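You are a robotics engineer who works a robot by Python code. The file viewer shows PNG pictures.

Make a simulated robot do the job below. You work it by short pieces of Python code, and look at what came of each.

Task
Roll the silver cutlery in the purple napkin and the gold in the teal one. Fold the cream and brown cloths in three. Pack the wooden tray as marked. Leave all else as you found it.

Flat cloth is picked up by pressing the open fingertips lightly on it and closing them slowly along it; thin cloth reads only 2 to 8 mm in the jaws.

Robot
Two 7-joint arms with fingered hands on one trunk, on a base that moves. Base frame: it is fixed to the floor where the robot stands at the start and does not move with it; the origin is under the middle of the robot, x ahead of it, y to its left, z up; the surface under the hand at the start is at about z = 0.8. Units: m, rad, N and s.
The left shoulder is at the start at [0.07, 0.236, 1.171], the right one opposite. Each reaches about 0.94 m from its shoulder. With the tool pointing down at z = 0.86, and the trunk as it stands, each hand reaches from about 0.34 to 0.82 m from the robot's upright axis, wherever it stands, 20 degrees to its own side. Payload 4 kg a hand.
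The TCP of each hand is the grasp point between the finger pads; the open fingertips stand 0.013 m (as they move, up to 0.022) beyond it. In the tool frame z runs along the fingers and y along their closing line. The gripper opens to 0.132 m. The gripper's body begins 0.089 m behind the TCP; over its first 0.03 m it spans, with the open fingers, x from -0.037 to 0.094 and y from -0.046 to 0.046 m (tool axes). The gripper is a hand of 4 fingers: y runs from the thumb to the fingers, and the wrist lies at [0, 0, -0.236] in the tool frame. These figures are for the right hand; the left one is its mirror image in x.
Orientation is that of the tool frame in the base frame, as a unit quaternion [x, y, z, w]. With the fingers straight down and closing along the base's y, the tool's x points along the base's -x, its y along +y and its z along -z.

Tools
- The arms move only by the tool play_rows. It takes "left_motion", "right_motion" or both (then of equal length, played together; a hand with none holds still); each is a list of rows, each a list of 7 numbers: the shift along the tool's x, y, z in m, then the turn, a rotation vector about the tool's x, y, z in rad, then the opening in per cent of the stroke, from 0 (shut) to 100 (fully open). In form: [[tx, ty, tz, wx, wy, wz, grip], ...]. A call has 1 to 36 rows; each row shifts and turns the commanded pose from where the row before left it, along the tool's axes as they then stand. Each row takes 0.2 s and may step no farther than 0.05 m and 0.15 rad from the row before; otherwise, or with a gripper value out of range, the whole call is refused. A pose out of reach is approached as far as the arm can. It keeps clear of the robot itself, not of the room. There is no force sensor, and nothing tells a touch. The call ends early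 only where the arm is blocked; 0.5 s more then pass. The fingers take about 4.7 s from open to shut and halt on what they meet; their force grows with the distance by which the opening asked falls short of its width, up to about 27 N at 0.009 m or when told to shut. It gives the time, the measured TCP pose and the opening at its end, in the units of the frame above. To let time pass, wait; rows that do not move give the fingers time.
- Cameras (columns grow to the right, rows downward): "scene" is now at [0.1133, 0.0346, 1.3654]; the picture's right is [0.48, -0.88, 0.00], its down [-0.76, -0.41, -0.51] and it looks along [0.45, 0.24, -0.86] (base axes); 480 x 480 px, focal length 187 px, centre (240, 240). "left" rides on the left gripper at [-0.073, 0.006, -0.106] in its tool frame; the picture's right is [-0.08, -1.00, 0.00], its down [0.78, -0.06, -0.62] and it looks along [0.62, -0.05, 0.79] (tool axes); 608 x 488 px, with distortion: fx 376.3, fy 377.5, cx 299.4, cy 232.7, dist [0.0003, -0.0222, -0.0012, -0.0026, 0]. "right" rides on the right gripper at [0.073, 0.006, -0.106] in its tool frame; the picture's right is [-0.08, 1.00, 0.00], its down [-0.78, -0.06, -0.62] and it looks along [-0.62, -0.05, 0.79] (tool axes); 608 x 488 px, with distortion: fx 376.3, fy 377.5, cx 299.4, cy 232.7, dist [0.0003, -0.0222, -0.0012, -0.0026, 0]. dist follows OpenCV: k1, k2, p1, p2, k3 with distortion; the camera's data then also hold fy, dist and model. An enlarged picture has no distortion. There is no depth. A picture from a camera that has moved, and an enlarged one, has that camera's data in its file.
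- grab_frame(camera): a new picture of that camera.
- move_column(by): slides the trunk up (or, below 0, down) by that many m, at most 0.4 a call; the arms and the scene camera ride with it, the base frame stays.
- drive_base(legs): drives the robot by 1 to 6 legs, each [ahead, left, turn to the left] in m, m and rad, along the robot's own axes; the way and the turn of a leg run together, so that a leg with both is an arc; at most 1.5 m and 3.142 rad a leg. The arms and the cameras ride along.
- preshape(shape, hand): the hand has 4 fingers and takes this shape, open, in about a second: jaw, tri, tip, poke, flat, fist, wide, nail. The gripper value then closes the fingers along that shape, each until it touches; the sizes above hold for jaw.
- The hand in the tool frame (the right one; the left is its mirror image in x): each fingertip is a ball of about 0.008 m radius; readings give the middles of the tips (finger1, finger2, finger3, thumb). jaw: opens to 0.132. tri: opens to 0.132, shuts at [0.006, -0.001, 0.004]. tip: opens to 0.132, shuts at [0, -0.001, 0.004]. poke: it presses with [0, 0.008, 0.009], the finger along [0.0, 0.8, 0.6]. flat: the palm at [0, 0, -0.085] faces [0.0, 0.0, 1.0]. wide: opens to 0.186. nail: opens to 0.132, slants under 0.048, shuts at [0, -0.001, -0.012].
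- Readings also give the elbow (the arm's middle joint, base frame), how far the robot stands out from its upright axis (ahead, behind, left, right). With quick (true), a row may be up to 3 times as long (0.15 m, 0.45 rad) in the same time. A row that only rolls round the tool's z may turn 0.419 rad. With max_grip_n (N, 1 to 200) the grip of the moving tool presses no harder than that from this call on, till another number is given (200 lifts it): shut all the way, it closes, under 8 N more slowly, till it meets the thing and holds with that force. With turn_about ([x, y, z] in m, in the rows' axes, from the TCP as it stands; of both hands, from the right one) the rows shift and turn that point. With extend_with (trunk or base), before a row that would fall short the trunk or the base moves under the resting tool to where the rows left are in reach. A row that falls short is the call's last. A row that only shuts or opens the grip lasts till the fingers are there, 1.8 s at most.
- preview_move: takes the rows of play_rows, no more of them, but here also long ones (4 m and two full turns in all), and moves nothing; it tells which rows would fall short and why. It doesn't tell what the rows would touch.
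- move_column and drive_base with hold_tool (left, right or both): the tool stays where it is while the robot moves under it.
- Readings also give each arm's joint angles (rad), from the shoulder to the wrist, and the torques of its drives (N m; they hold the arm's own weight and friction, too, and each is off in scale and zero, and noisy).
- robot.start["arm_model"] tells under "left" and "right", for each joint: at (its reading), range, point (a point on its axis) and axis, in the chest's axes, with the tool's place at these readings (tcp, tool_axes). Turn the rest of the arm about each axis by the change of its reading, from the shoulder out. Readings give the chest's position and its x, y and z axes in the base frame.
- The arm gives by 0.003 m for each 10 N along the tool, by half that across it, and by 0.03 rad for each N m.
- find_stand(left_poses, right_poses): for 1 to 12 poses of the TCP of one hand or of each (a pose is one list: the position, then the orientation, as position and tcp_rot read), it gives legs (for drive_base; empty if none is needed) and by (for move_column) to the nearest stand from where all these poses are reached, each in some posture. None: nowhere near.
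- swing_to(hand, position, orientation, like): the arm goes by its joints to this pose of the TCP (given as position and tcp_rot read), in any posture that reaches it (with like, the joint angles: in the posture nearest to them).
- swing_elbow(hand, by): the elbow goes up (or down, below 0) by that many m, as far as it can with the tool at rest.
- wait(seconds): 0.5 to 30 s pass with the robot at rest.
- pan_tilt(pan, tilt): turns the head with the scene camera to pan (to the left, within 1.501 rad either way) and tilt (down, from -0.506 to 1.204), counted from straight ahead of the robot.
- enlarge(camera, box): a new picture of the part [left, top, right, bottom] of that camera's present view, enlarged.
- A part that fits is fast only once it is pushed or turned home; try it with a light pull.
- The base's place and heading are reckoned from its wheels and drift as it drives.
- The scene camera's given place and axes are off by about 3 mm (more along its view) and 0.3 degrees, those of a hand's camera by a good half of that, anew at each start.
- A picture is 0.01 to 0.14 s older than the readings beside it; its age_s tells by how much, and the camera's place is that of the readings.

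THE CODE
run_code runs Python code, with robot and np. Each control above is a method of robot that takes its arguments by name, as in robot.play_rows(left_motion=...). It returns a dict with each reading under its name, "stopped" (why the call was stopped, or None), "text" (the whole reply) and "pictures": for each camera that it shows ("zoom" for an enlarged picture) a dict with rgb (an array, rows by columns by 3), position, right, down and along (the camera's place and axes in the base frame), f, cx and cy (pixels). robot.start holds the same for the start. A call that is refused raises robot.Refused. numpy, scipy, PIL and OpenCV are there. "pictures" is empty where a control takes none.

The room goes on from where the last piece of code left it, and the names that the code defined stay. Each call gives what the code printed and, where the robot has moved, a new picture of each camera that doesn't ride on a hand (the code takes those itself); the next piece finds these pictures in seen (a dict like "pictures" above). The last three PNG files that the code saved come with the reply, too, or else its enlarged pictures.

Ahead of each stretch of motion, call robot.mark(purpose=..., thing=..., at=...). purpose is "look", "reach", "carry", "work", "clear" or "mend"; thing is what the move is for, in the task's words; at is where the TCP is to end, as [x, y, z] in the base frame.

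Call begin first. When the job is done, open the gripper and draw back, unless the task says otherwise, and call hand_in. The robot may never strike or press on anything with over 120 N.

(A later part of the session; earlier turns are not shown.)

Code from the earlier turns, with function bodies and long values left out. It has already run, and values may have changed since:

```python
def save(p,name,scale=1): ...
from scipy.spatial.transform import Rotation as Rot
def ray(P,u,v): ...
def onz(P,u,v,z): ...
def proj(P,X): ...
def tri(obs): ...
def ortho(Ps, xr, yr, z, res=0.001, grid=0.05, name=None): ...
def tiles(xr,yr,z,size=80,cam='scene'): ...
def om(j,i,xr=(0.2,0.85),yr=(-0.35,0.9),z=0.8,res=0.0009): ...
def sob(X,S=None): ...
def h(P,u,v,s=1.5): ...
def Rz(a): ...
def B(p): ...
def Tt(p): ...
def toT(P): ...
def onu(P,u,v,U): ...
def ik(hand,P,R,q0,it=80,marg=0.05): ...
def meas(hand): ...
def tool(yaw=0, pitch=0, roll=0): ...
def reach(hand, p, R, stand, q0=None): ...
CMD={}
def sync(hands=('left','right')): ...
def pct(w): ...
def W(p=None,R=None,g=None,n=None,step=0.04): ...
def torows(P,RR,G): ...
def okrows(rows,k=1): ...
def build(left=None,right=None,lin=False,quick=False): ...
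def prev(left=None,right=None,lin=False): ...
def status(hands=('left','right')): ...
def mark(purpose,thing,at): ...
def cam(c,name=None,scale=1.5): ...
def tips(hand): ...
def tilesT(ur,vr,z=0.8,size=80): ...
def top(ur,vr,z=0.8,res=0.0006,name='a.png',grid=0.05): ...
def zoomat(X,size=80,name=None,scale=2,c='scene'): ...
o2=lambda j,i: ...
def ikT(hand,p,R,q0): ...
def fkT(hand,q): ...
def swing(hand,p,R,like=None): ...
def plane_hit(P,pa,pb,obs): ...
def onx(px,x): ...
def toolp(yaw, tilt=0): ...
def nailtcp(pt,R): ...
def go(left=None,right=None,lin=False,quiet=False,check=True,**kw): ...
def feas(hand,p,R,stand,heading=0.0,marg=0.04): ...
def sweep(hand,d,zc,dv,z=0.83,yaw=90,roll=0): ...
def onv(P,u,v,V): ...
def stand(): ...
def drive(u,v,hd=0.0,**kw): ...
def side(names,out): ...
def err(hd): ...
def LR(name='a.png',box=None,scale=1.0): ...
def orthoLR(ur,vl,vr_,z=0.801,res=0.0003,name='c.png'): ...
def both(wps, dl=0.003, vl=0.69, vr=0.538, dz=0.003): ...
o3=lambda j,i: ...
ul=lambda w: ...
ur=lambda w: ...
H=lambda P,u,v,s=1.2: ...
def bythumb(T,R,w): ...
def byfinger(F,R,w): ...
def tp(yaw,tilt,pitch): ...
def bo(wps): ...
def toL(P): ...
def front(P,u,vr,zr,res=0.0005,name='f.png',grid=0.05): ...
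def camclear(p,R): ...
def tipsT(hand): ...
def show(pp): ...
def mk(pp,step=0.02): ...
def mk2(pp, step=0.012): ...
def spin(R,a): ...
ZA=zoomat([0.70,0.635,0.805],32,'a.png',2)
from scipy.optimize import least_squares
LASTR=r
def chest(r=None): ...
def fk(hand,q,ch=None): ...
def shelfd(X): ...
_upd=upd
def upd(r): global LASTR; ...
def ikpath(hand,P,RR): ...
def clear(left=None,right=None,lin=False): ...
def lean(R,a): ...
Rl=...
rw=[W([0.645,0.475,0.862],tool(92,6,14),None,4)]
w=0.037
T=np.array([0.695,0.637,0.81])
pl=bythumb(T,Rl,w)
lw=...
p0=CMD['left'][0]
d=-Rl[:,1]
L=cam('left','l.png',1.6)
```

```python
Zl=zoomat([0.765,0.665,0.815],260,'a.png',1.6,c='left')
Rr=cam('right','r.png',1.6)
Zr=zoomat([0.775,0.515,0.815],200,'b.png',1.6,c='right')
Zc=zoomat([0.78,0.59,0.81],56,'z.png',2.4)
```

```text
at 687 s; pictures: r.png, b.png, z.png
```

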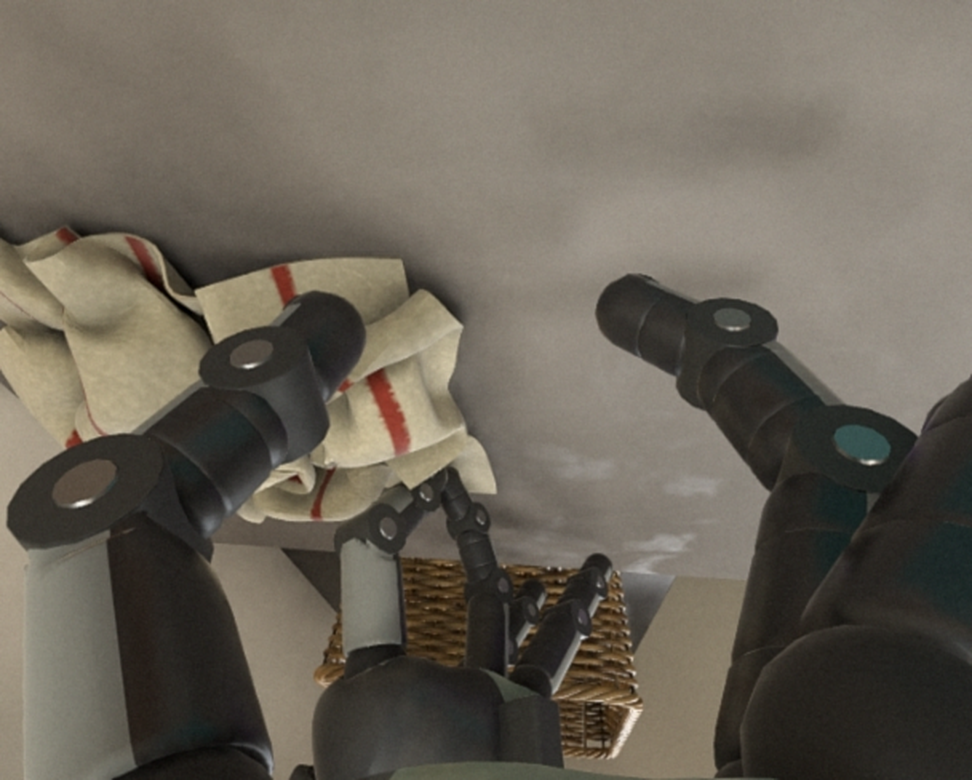

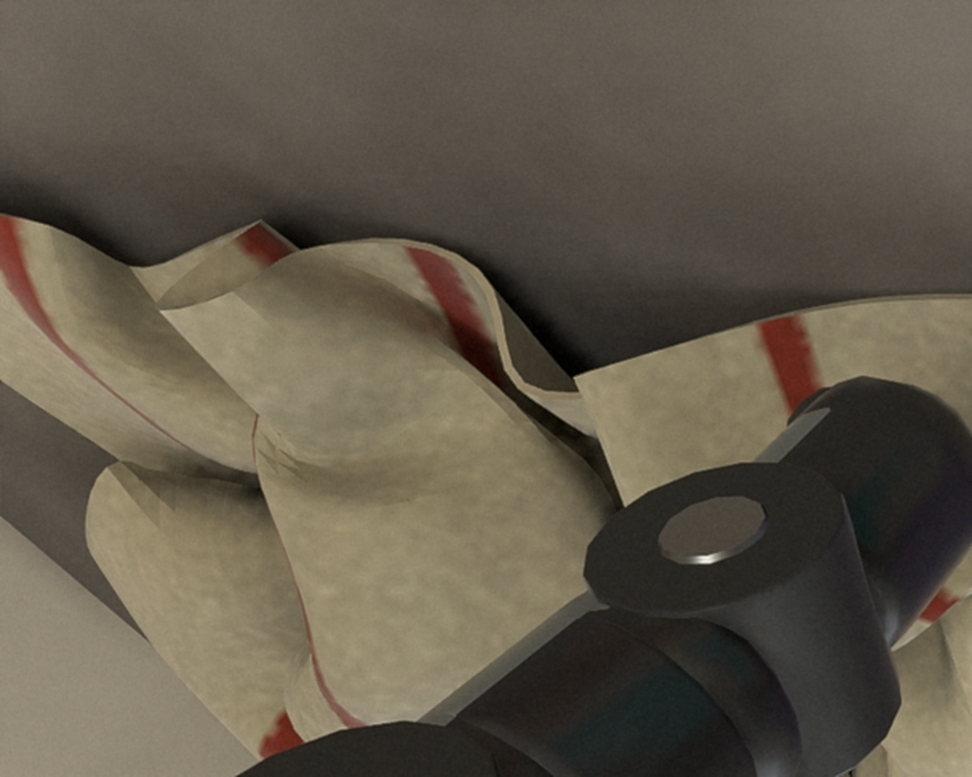

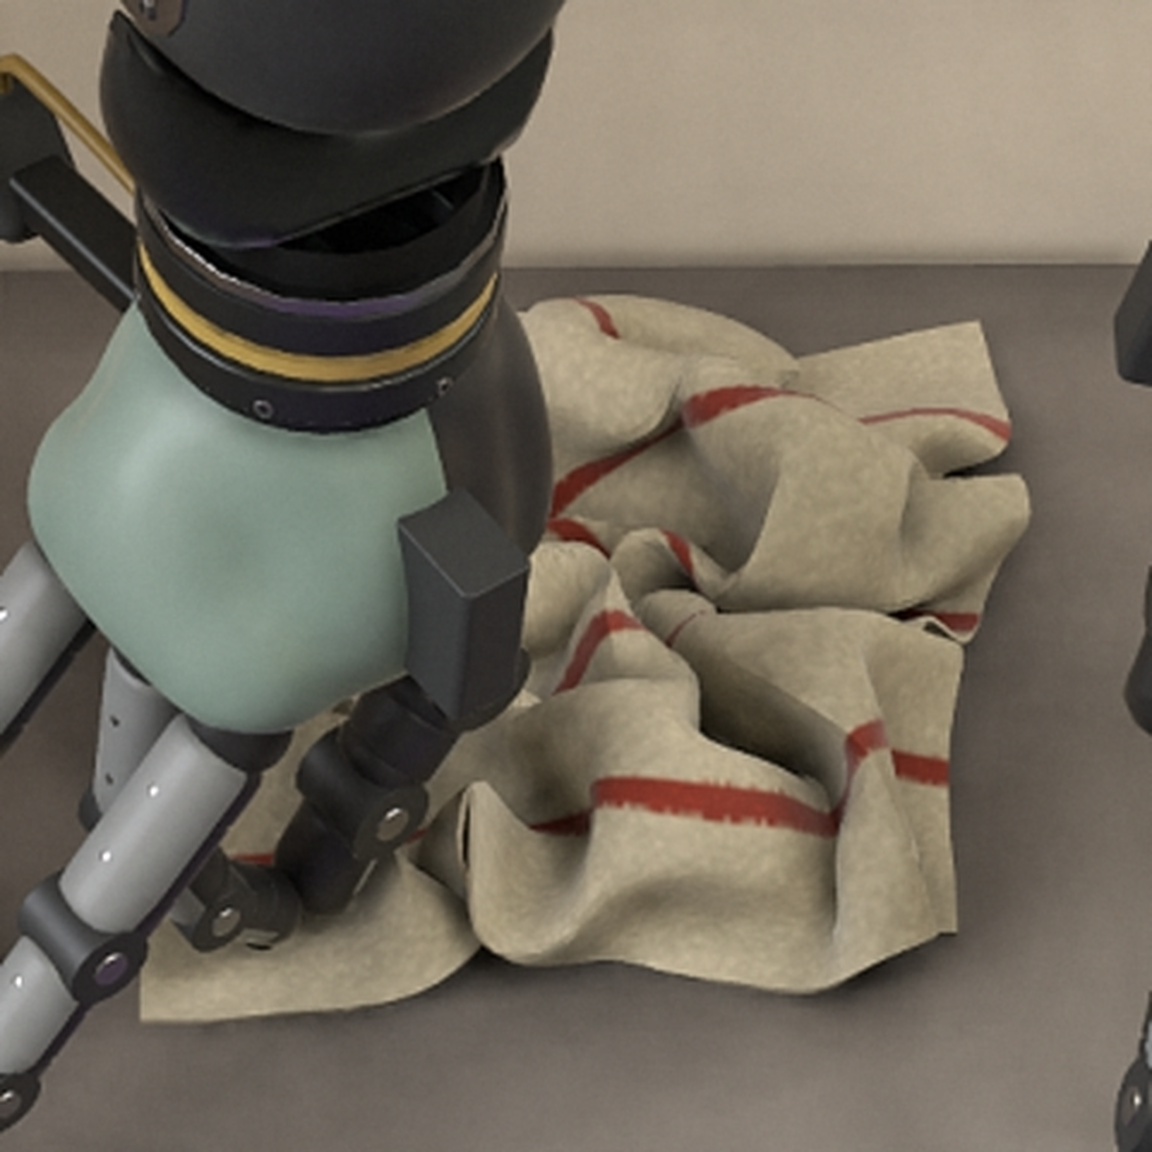

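```python
Rr0=lean(toolp(135,0),9); 
if Rr0[0,2]<0: Rr0=lean(toolp(135,0),-9)
w=0.006; pr=bythumb([0.692,0.5165,0.81],Rr0,w); print(pr,Rr0[:,2].round(3))
rw=[W([pr[0]-0.012,pr[1]-0.012,0.835],Rr0,pct(w),8),W([pr[0],pr[1],0.82],Rr0,pct(w),2),W([pr[0],pr[1],0.8125],Rr0,pct(w),2)]
pL=CMD['left'][0]
lw=[W([pL[0],pL[1],0.8155],None,pct(0.006),3)]
J=clear(lw,rw)
```

```text
[0.68318287 0.50834657 0.81296307] [ 0.111 -0.111 -0.988]
left shelf gap J5 [0.029, 0.029, 0.029, 0.028] J6 min 0.082
right shelf gap J5 [0.044, 0.04, 0.037, 0.034, 0.032, 0.031, 0.031, 0.033, 0.037, 0.035, 0.036, 0.038, 0.04] J6 min 0.056
J5 separation min 0.044
at 687 s; pictures: none, as the robot has not moved
```

```python
Rr0=tool(92,1,22); pr=np.array([0.698,0.5145,0.8125])
rw=[W([pr[0]-0.015,pr[1]-0.014,0.832],Rr0,pct(w),7),W([pr[0],pr[1]-0.002,0.82],Rr0,pct(w),2),W(pr,Rr0,pct(w),2)]
J=clear(lw,rw)
mark('reach','cream cloth',pr)
go(lw,rw)
print(np.round(tips('right'),4)); print(np.round(tips('left'),4))
Rr=cam('right','r.png',1.6); Zc=zoomat([0.72,0.59,0.81],70,'z.png',2)
```

```text
left shelf gap J5 [0.029, 0.029, 0.029, 0.028] J6 min 0.082
right shelf gap J5 [0.044, 0.038, 0.032, 0.026, 0.021, 0.016, 0.012, 0.01, 0.009, 0.011, 0.015, 0.017] J6 min 0.063
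J5 separation min 0.173
left p [0.6855 0.6485 0.817 ] err mm [ 0.4 -0.4  1.5] rot [-0.1 -0.3  0.2] w 0.0058 q [ 1.69 -0.11 -2.25  0.8  -1.13  0.39 -1.47] elb [0.4  0.77 1.21]
right p [0.7005 0.5153 0.8124] err mm [ 2.5  0.8 -0.1] rot [-0.1  0.1  0. ] w 0.006 q [ 1.63  0.18 -2.17  0.82 -0.82  0.69 -0.71] elb [0.41 0.33 1.19]
[[0.5984 0.4851 0.8131]
 [0.6907 0.5168 0.8078]
 [0.597  0.5295 0.8286]
 [0.714  0.5167 0.8102]]
[[0.6386 0.742  0.8316]
 [0.6793 0.6574 0.812 ]
 [0.6066 0.7096 0.8208]
 [0.6938 0.6392 0.8132]]
at 690 s; pictures: scene, r.png, z.png
```

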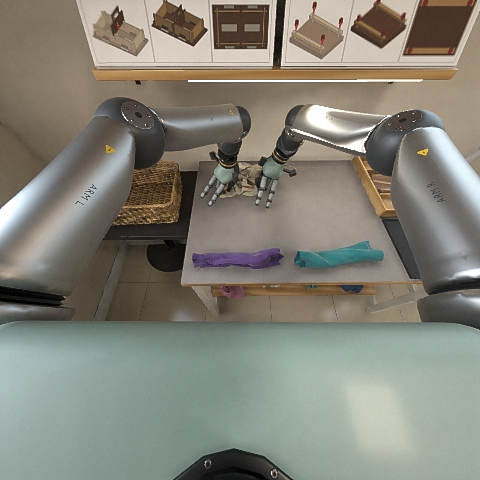

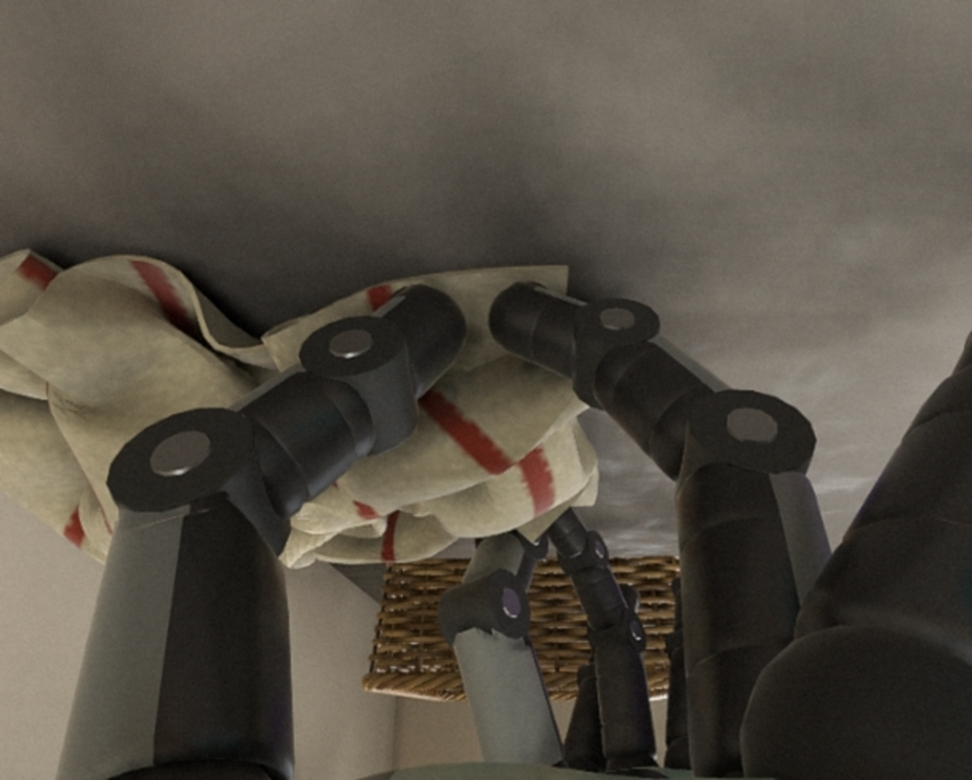

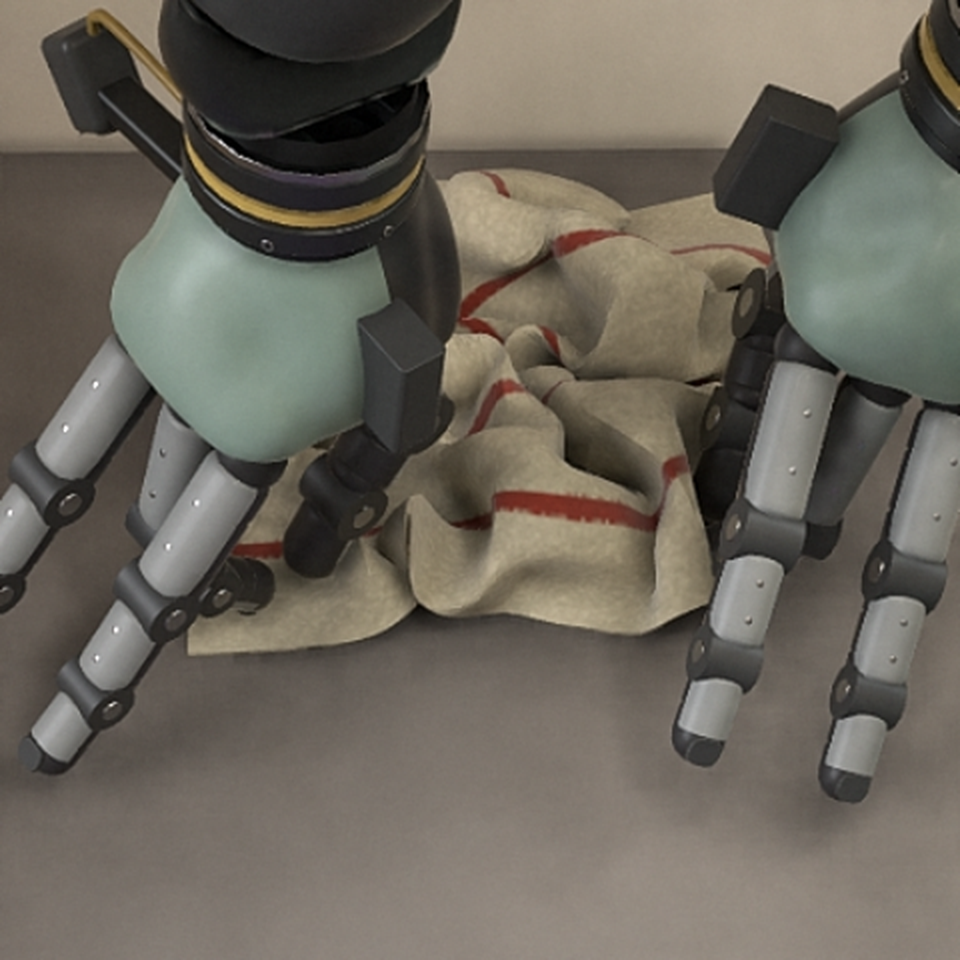

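```python
lw=[W([0.683,0.649,0.8155],None,None,1),W([0.64,0.678,0.8155],None,None,5),W([0.565,0.692,0.8155],None,None,6)]
rw=[W([0.697,0.513,0.811],None,None,1),W([0.64,0.452,0.811],tool(92,1,16),None,5),W([0.555,0.43,0.811],tool(92,0,10),None,6)]
mark('work','cream cloth',[0.565,0.692,0.8155])
go(lw,rw)
Zc=zoomat([0.68,0.57,0.81],120,'z.png',2.2)
L=cam('left','l.png',1.3); Rr=cam('right','r.png',1.3)
```

```text
left p [0.5659 0.6915 0.8169] err mm [ 0.9 -0.5  1.4] rot [-0.3 -0.5  0.3] w 0.0068 q [ 1.78  0.26 -2.07  1.58 -1.18  0.04 -1.16] elb [0.4  0.89 1.24]
right p [0.5575 0.4305 0.8127] err mm [2.5 0.5 1.7] rot [ 0.4 -0.7 -0.3] w 0.0065 q [ 1.8   0.58 -2.14  1.64 -0.95  0.24 -0.54] elb [0.36 0.19 1.24]
at 693 s; pictures: scene, z.png, l.png, r.png
```

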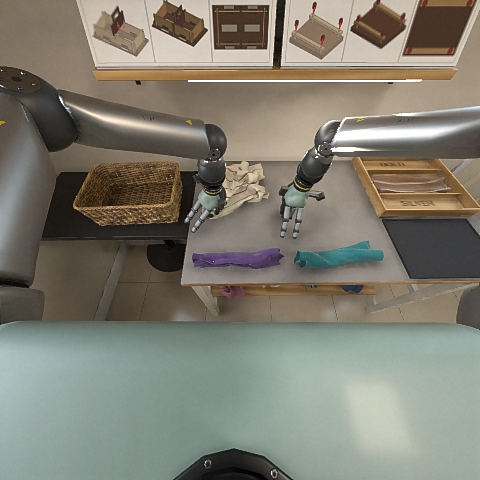

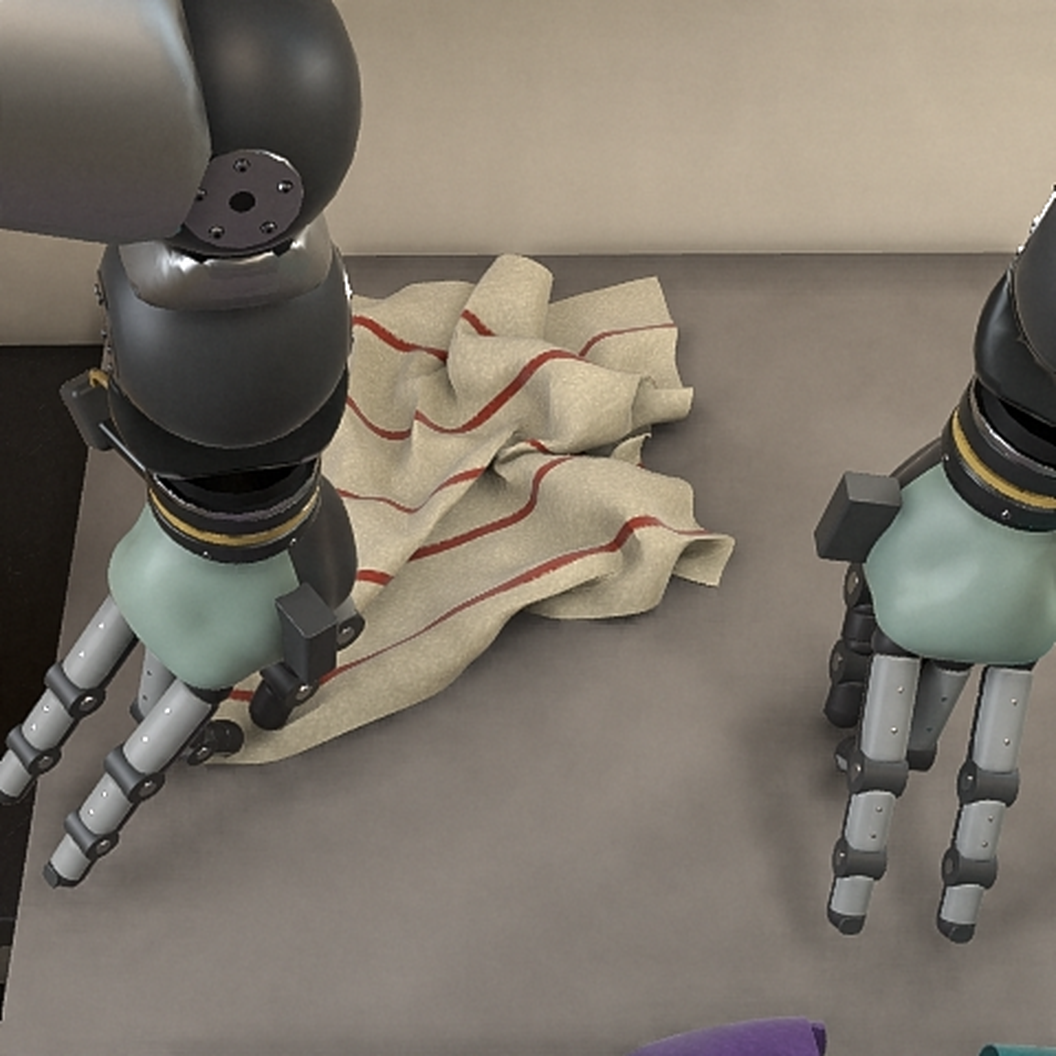

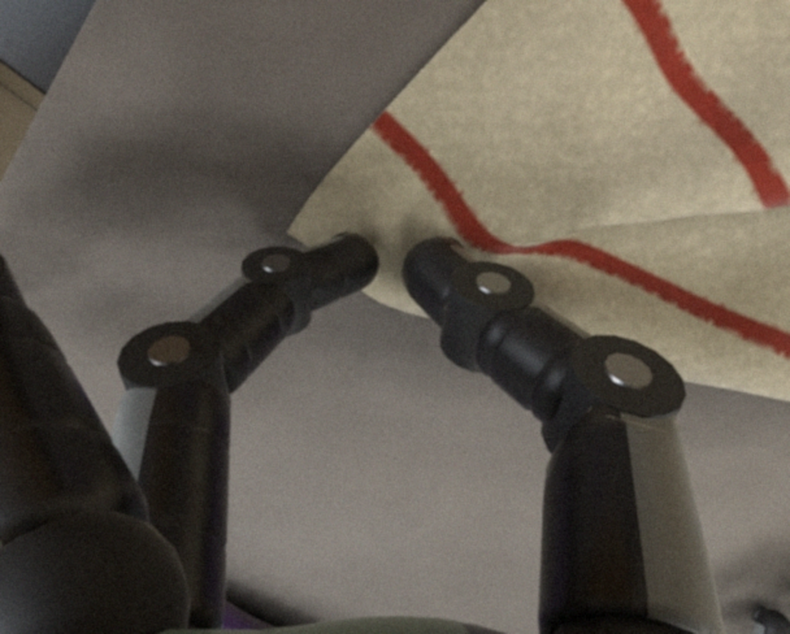

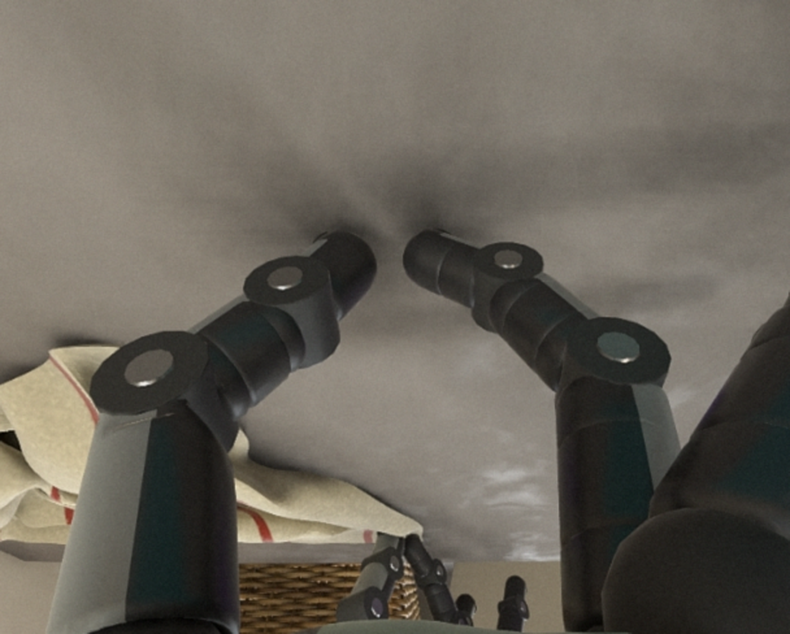

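```python
ZB=zoomat([0.705,0.52,0.81],40,'a.png',2)
ortho([ZB],(0.63,0.80),(0.46,0.60),0.802,0.0002,0.02,'z.png')
Zr=zoomat([0.70,0.51,0.81],200,'b.png',1.6,c='right')
```

```text
at 693 s; pictures: a.png, z.png, b.png
```

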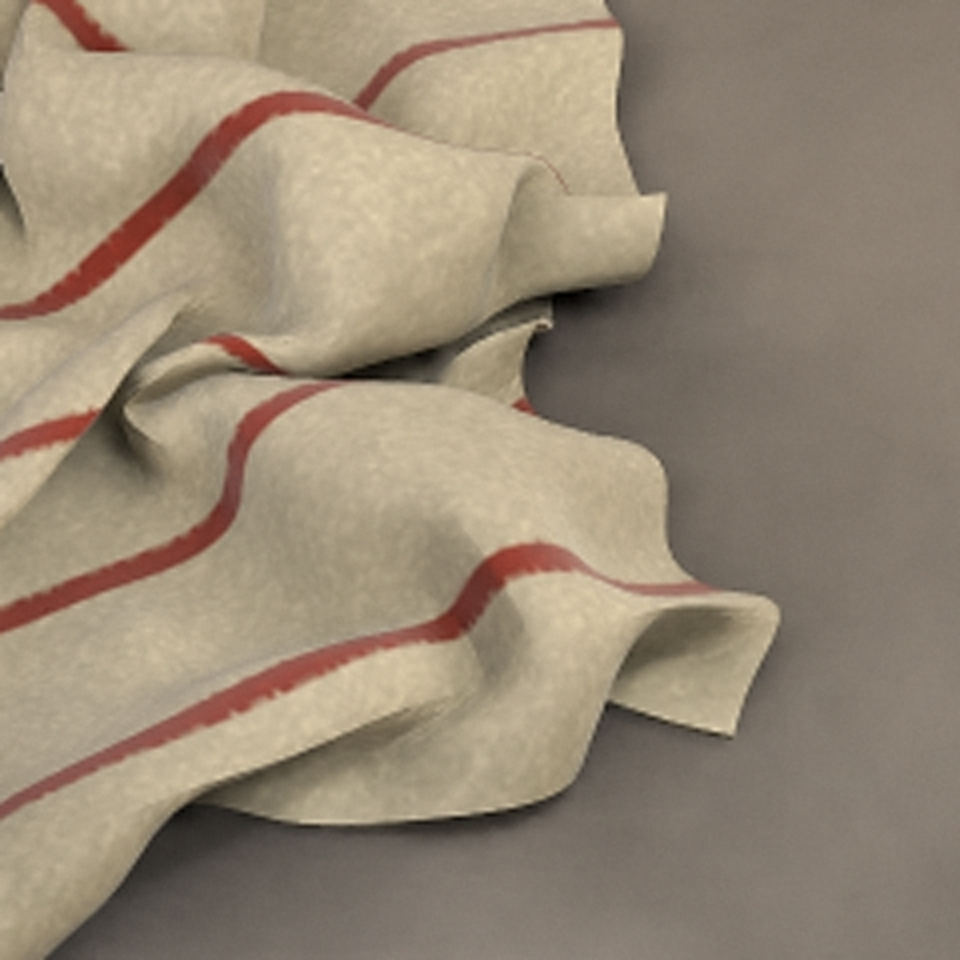

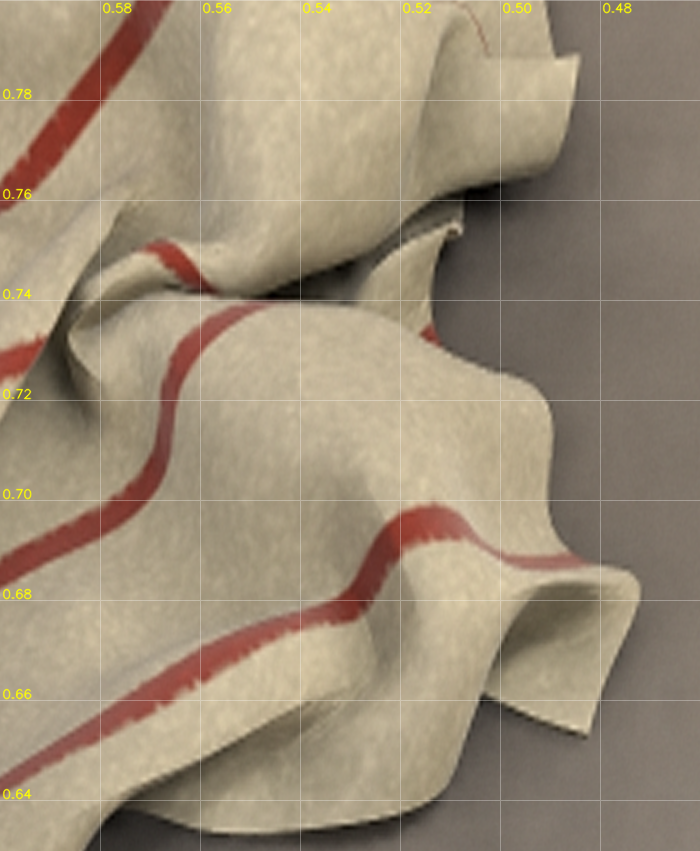

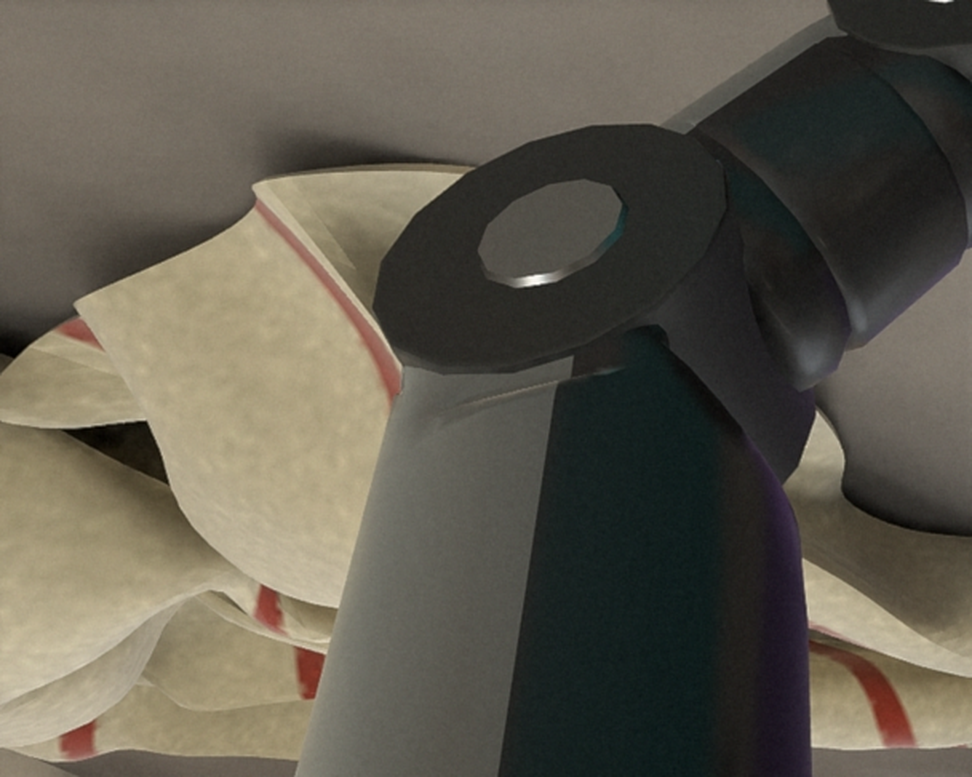

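```python
w=0.034
Rp=tool(101,3,5); pr=byfinger([0.657,0.490,0.808],Rp,w); print(pr)
rw=[W([0.60,0.455,0.842],tool(96,8,8),pct(0.022),3),W([pr[0]-0.008,pr[1]-0.002,0.838],tool(101,9,6),pct(w),4),W([pr[0],pr[1],0.822],tool(101,5,5),pct(w),2),W([pr[0],pr[1],0.8125],Rp,pct(w),2)]
J=clear(None,rw)
```

```text
[0.68124537 0.49420495 0.81466937]
right shelf gap J5 [0.102, 0.098, 0.094, 0.09, 0.074, 0.056, 0.041, 0.033, 0.023, 0.018, 0.018, 0.018] J6 min 0.07
J5 separation min 0.204
at 693 s; pictures: none, as the robot has not moved
```

```python
mark('mend','cream cloth',[pr[0],pr[1],0.8125])
go(right=rw)
Rr=cam('right','a.png',1.3); print(np.round(tips('right'),4))
p0=CMD['right'][0]
go(right=[W(p0+[-0.002,0,0.0005],None,pct(0.004),7),W(None,None,0,1)],lin=True)
Rr=cam('right','r.png',1.6); Zc=zoomat([0.69,0.53,0.81],60,'z.png',2)
```

```text
right p [0.6834 0.4952 0.8139] err mm [2.1 1.  1.4] rot [ 0.2  0.  -0. ] w 0.0346 q [ 1.71  0.11 -2.22  0.93 -1.    0.5  -0.82] elb [0.41 0.35 1.22]
[[0.5857 0.4525 0.8165]
 [0.6585 0.4903 0.807 ]
 [0.5779 0.4975 0.82  ]
 [0.7084 0.4999 0.813 ]]
right p [0.6812 0.4957 0.8135] err mm [2.  1.5 0.5] rot [ 0.2  0.  -0. ] w 0.0101 q [ 1.71  0.12 -2.22  0.95 -1.    0.48 -0.82] elb [0.41 0.35 1.22]
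at 698 s; pictures: scene, a.png, r.png, z.png
```

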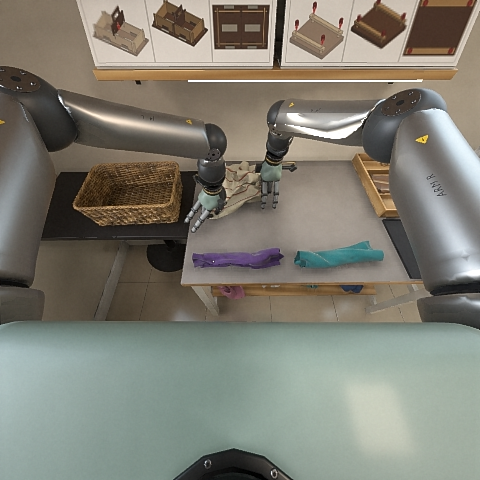

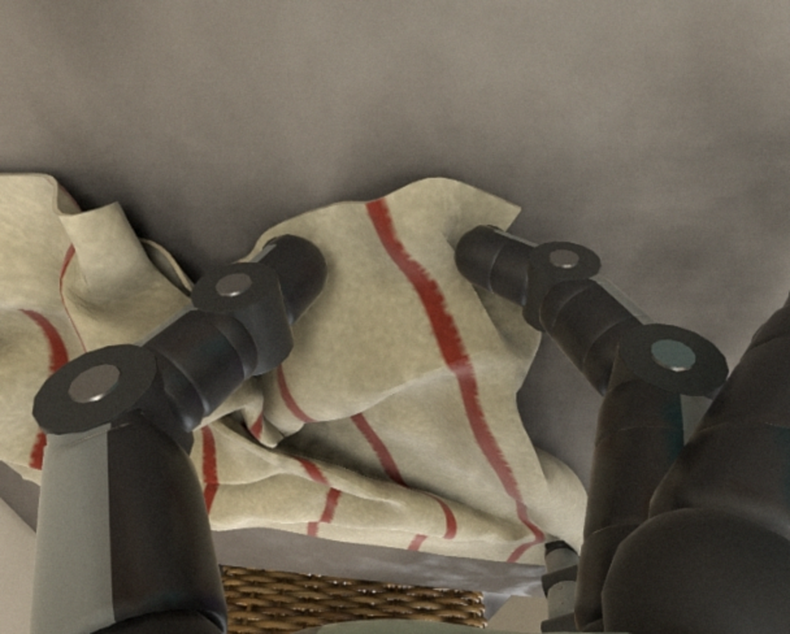

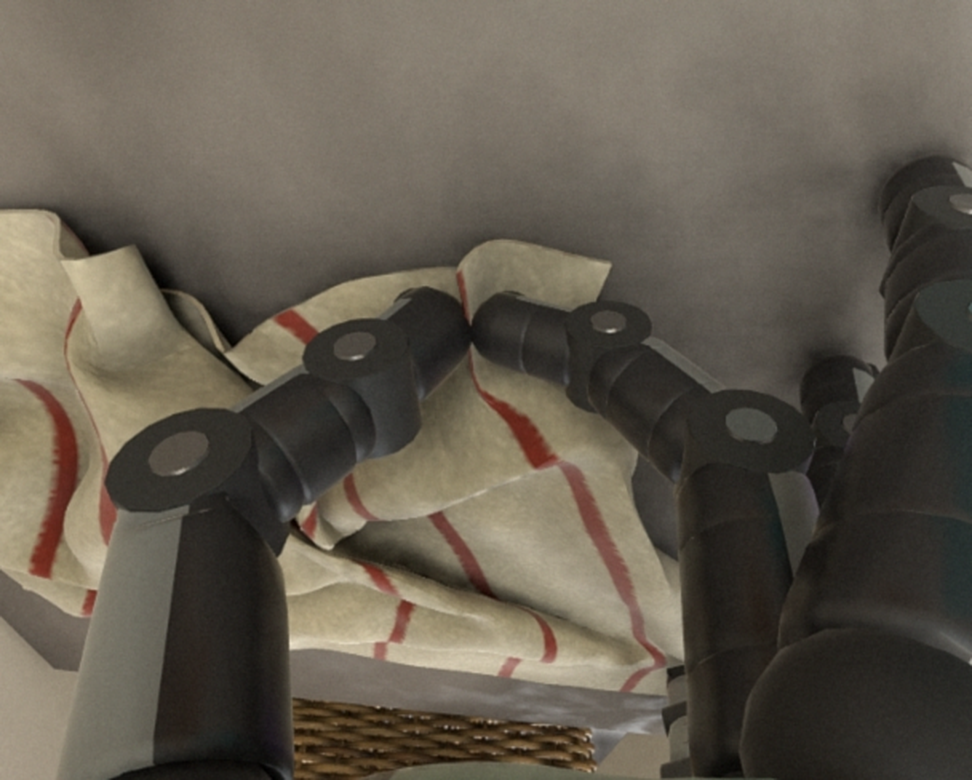

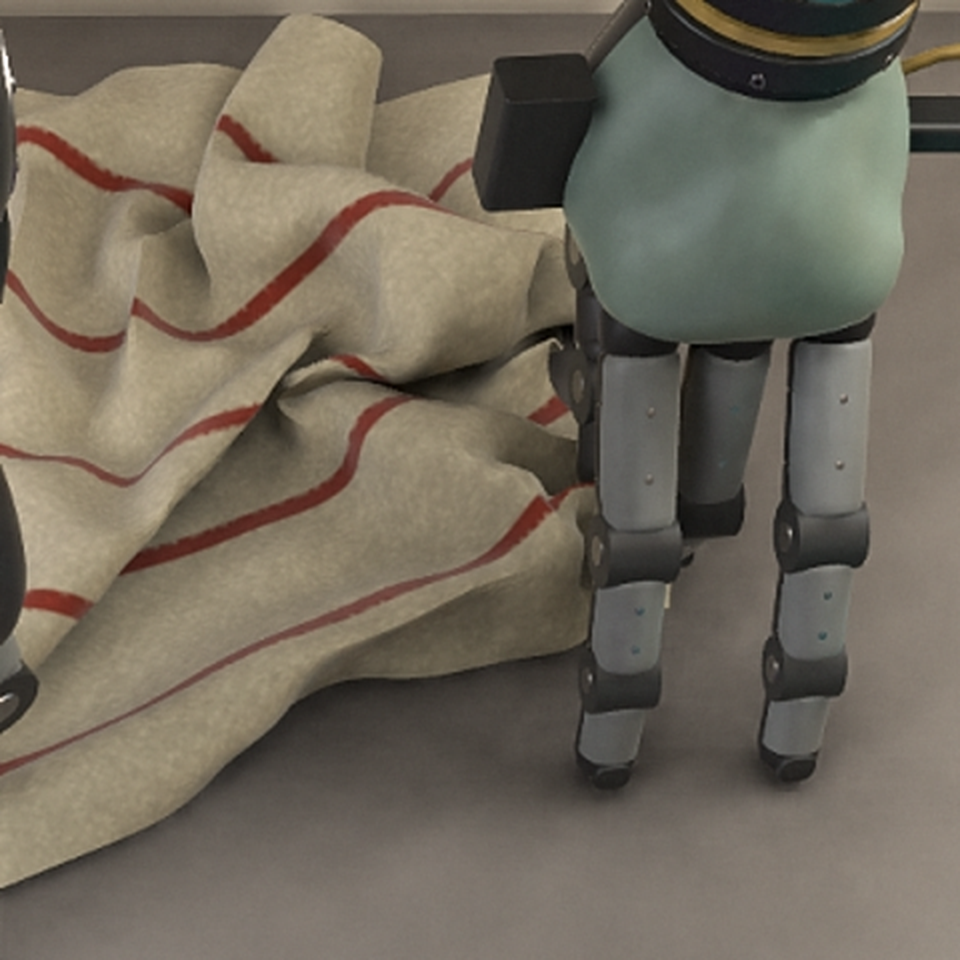

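```python
rw=[W([0.668,0.487,0.821],tool(100,3,5),None,2),W([0.61,0.445,0.826],tool(95,1,5),None,5),W([0.565,0.432,0.82],tool(92,0,3),None,4)]
lw=[W(None,None,None,7),W([0.545,0.692,0.8155],None,None,4)]
mark('work','cream cloth',[0.565,0.432,0.82])
go(lw,rw)
Zc=zoomat([0.68,0.57,0.81],120,'z.png',2.2)
L=cam('left','l.png',1.3); Rr=cam('right','r.png',1.3)
```

```text
left p [0.5468 0.6913 0.8176] err mm [ 1.8 -0.7  2.1] rot [-0.4 -0.7  0.3] w 0.0072 q [ 1.78  0.28 -2.05  1.66 -1.19  0.01 -1.1 ] elb [0.4  0.9  1.24]
right p [0.5661 0.433  0.8204] err mm [1.1 1.  0.4] rot [0.4 0.2 0.1] w 0.0101 q [ 1.8   0.48 -2.11  1.56 -1.09  0.23 -0.53] elb [0.38 0.23 1.24]
at 702 s; pictures: scene, z.png, l.png, r.png
```

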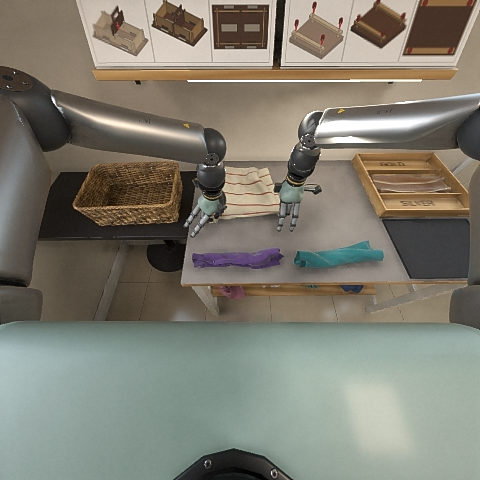

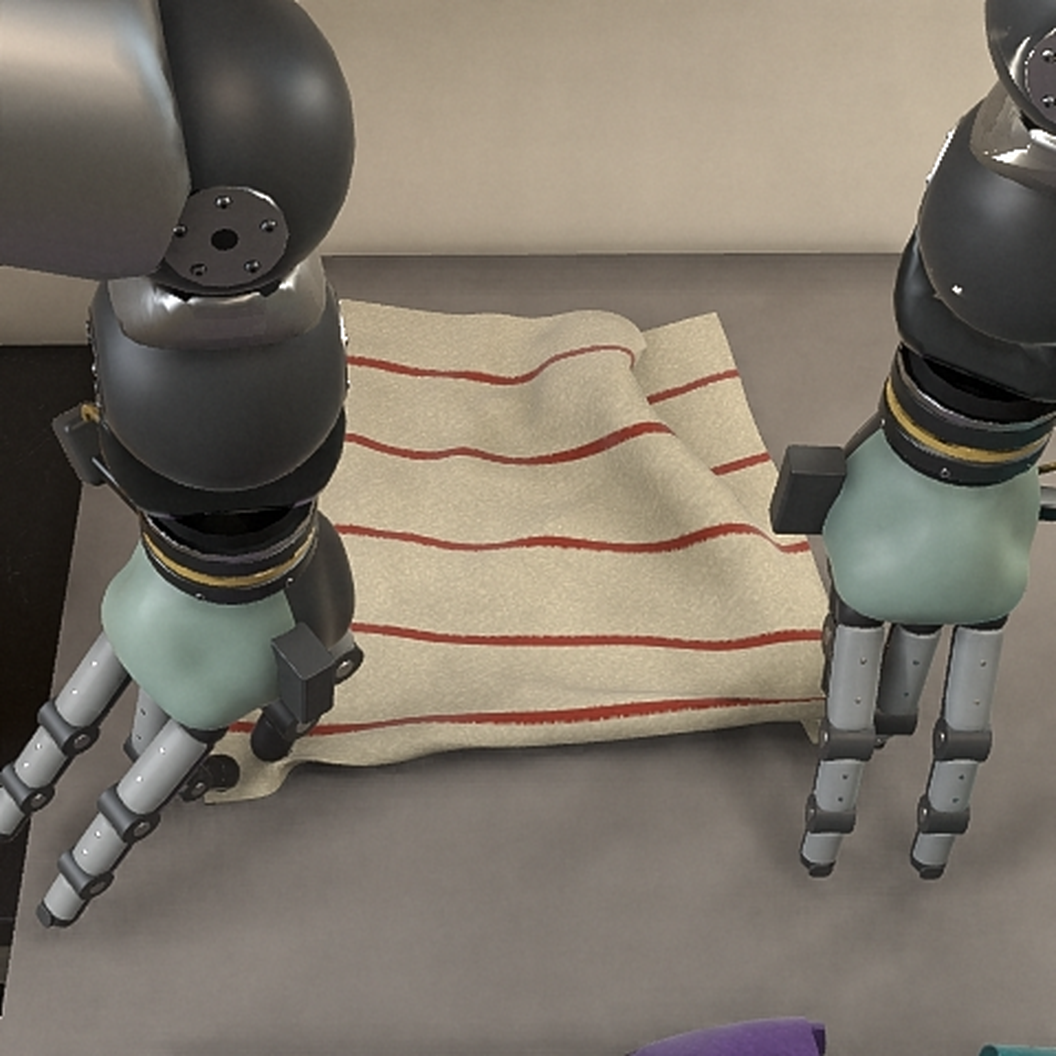

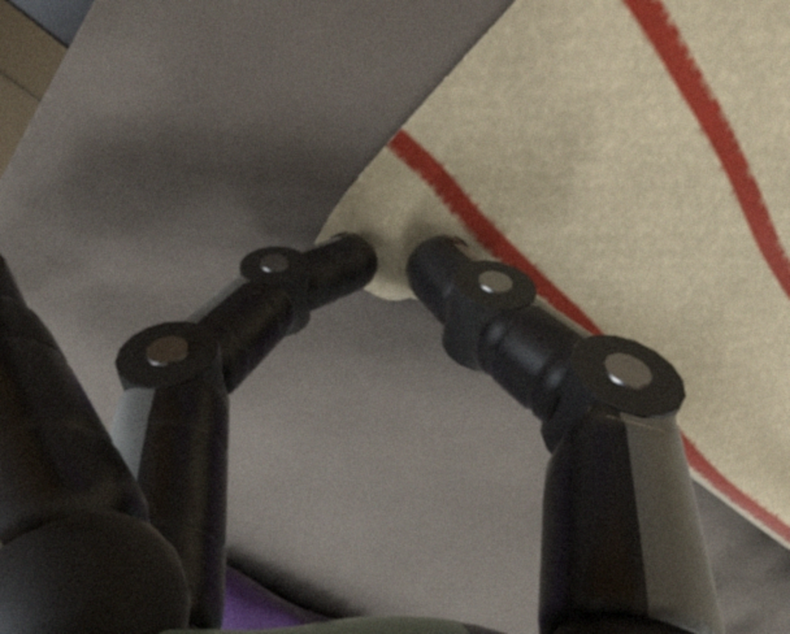

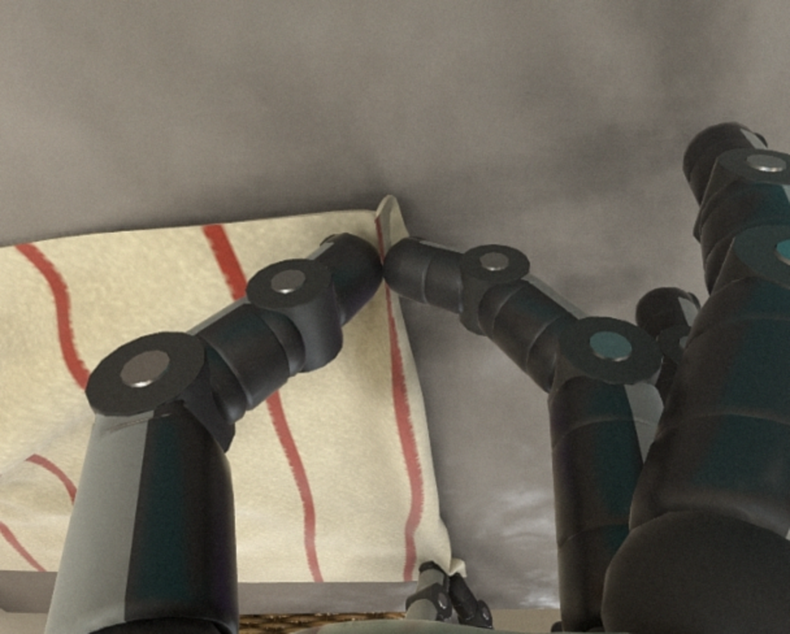

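```python
ortho([Zc],(0.50,0.90),(0.38,0.76),0.802,0.0004,0.02,'z.png')
for nm,x,y in [('FR',717,313),('s5',738,374),('s4',768,457),('s3',808,546)]: print(nm,onz(Zc,x/2.2,y/2.2,0.802).round(4))
for nm,x,y in [('s2',212,226),('s3',22,246),('edge',370,210)]: print('R',nm,onz(Rr,x/1.3,y/1.3,0.802).round(4))
for nm,x,y in [('s1',395,138),('edge top',515,0),('s2 in',638,0),('s2 in2',740,190),('corner',316,243)]: print('L',nm,onz(L,x/1.3,y/1.3,0.804).round(4))
```

```text
FR [0.8461 0.4669 0.802 ]
s5 [0.7989 0.4599 0.802 ]
s4 [0.7386 0.4502 0.802 ]
s3 [0.6786 0.4369 0.802 ]
R s2 [0.6168 0.429  0.802 ]
R s3 [0.675  0.4334 0.802 ]
R edge [0.5714 0.4256 0.802 ]
L s1 [0.5716 0.7102 0.804 ]
L edge top [0.6128 0.7107 0.804 ]
L s2 in [0.6327 0.6896 0.804 ]
L s2 in2 [0.627  0.6296 0.804 ]
L corner [0.5354 0.7072 0.804 ]
at 702 s; pictures: z.png
```

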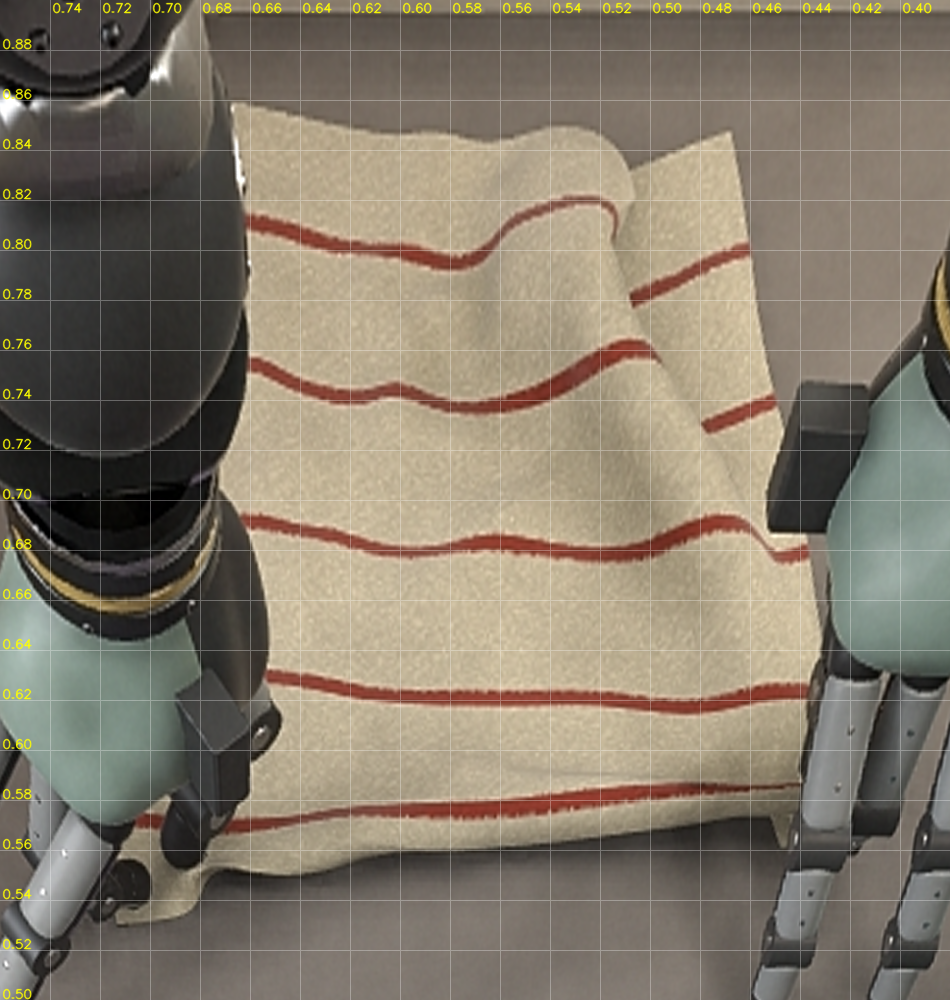

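```python
w=0.06
RLs=toolp(90,0); RRs=toolp(93,-1.0)
pl=np.array([0.641,0.695,0.8135]); pr=np.array([0.623,0.446,0.8115])
lw=[W([0.548,0.692,0.83],None,pct(0.02),3),W([0.58,0.695,0.845],toolp(65,0),pct(0.045),5),W([pl[0],pl[1],0.835],RLs,pct(w),5)]
rw=[W([0.56,0.432,0.815],None,pct(0.012),2),W([0.548,0.431,0.8145],None,pct(0.035),4),W([0.565,0.435,0.845],None,pct(0.05),3),W([pr[0],pr[1],0.835],RRs,pct(w),4)]
J=clear(lw,rw)
mark('reach','cream cloth',[pl[0],pl[1],0.835])
go(lw,rw)
L=cam('left','l.png',1.3); Rr=cam('right','r.png',1.3)
ortho([L],(0.52,0.74),(0.60,0.76),0.804,0.0003,0.02,'a.png'); ortho([Rr],(0.50,0.72),(0.38,0.54),0.802,0.0003,0.02,'b.png')
Zc=zoomat([0.68,0.57,0.81],120,'z.png',2.2)
```

```text
left shelf gap J5 [0.133, 0.132, 0.131, 0.129, 0.12, 0.108, 0.096, 0.082, 0.069, 0.06, 0.05, 0.038, 0.026, 0.013] J6 min 0.068
right shelf gap J5 [0.088, 0.091, 0.093, 0.096, 0.099, 0.102, 0.103, 0.1, 0.094, 0.086, 0.078, 0.067, 0.054, 0.04] J6 min 0.081
J5 separation min 0.222
left p [0.6412 0.6951 0.8351] err mm [0.2 0.1 0.1] rot [-0.3 -0.1 -0.1] w 0.0588 q [ 1.72  0.16 -2.02  1.07 -1.24  0.33 -0.64] elb [0.41 0.86 1.22]
right p [0.6244 0.4481 0.8354] err mm [1.4 2.1 0.4] rot [ 0.1  0.  -0.2] w 0.0587 q [ 1.8   0.3  -2.15  1.28 -1.12  0.34 -0.62] elb [0.39 0.29 1.25]
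at 706 s; pictures: scene, a.png, b.png, z.png
```

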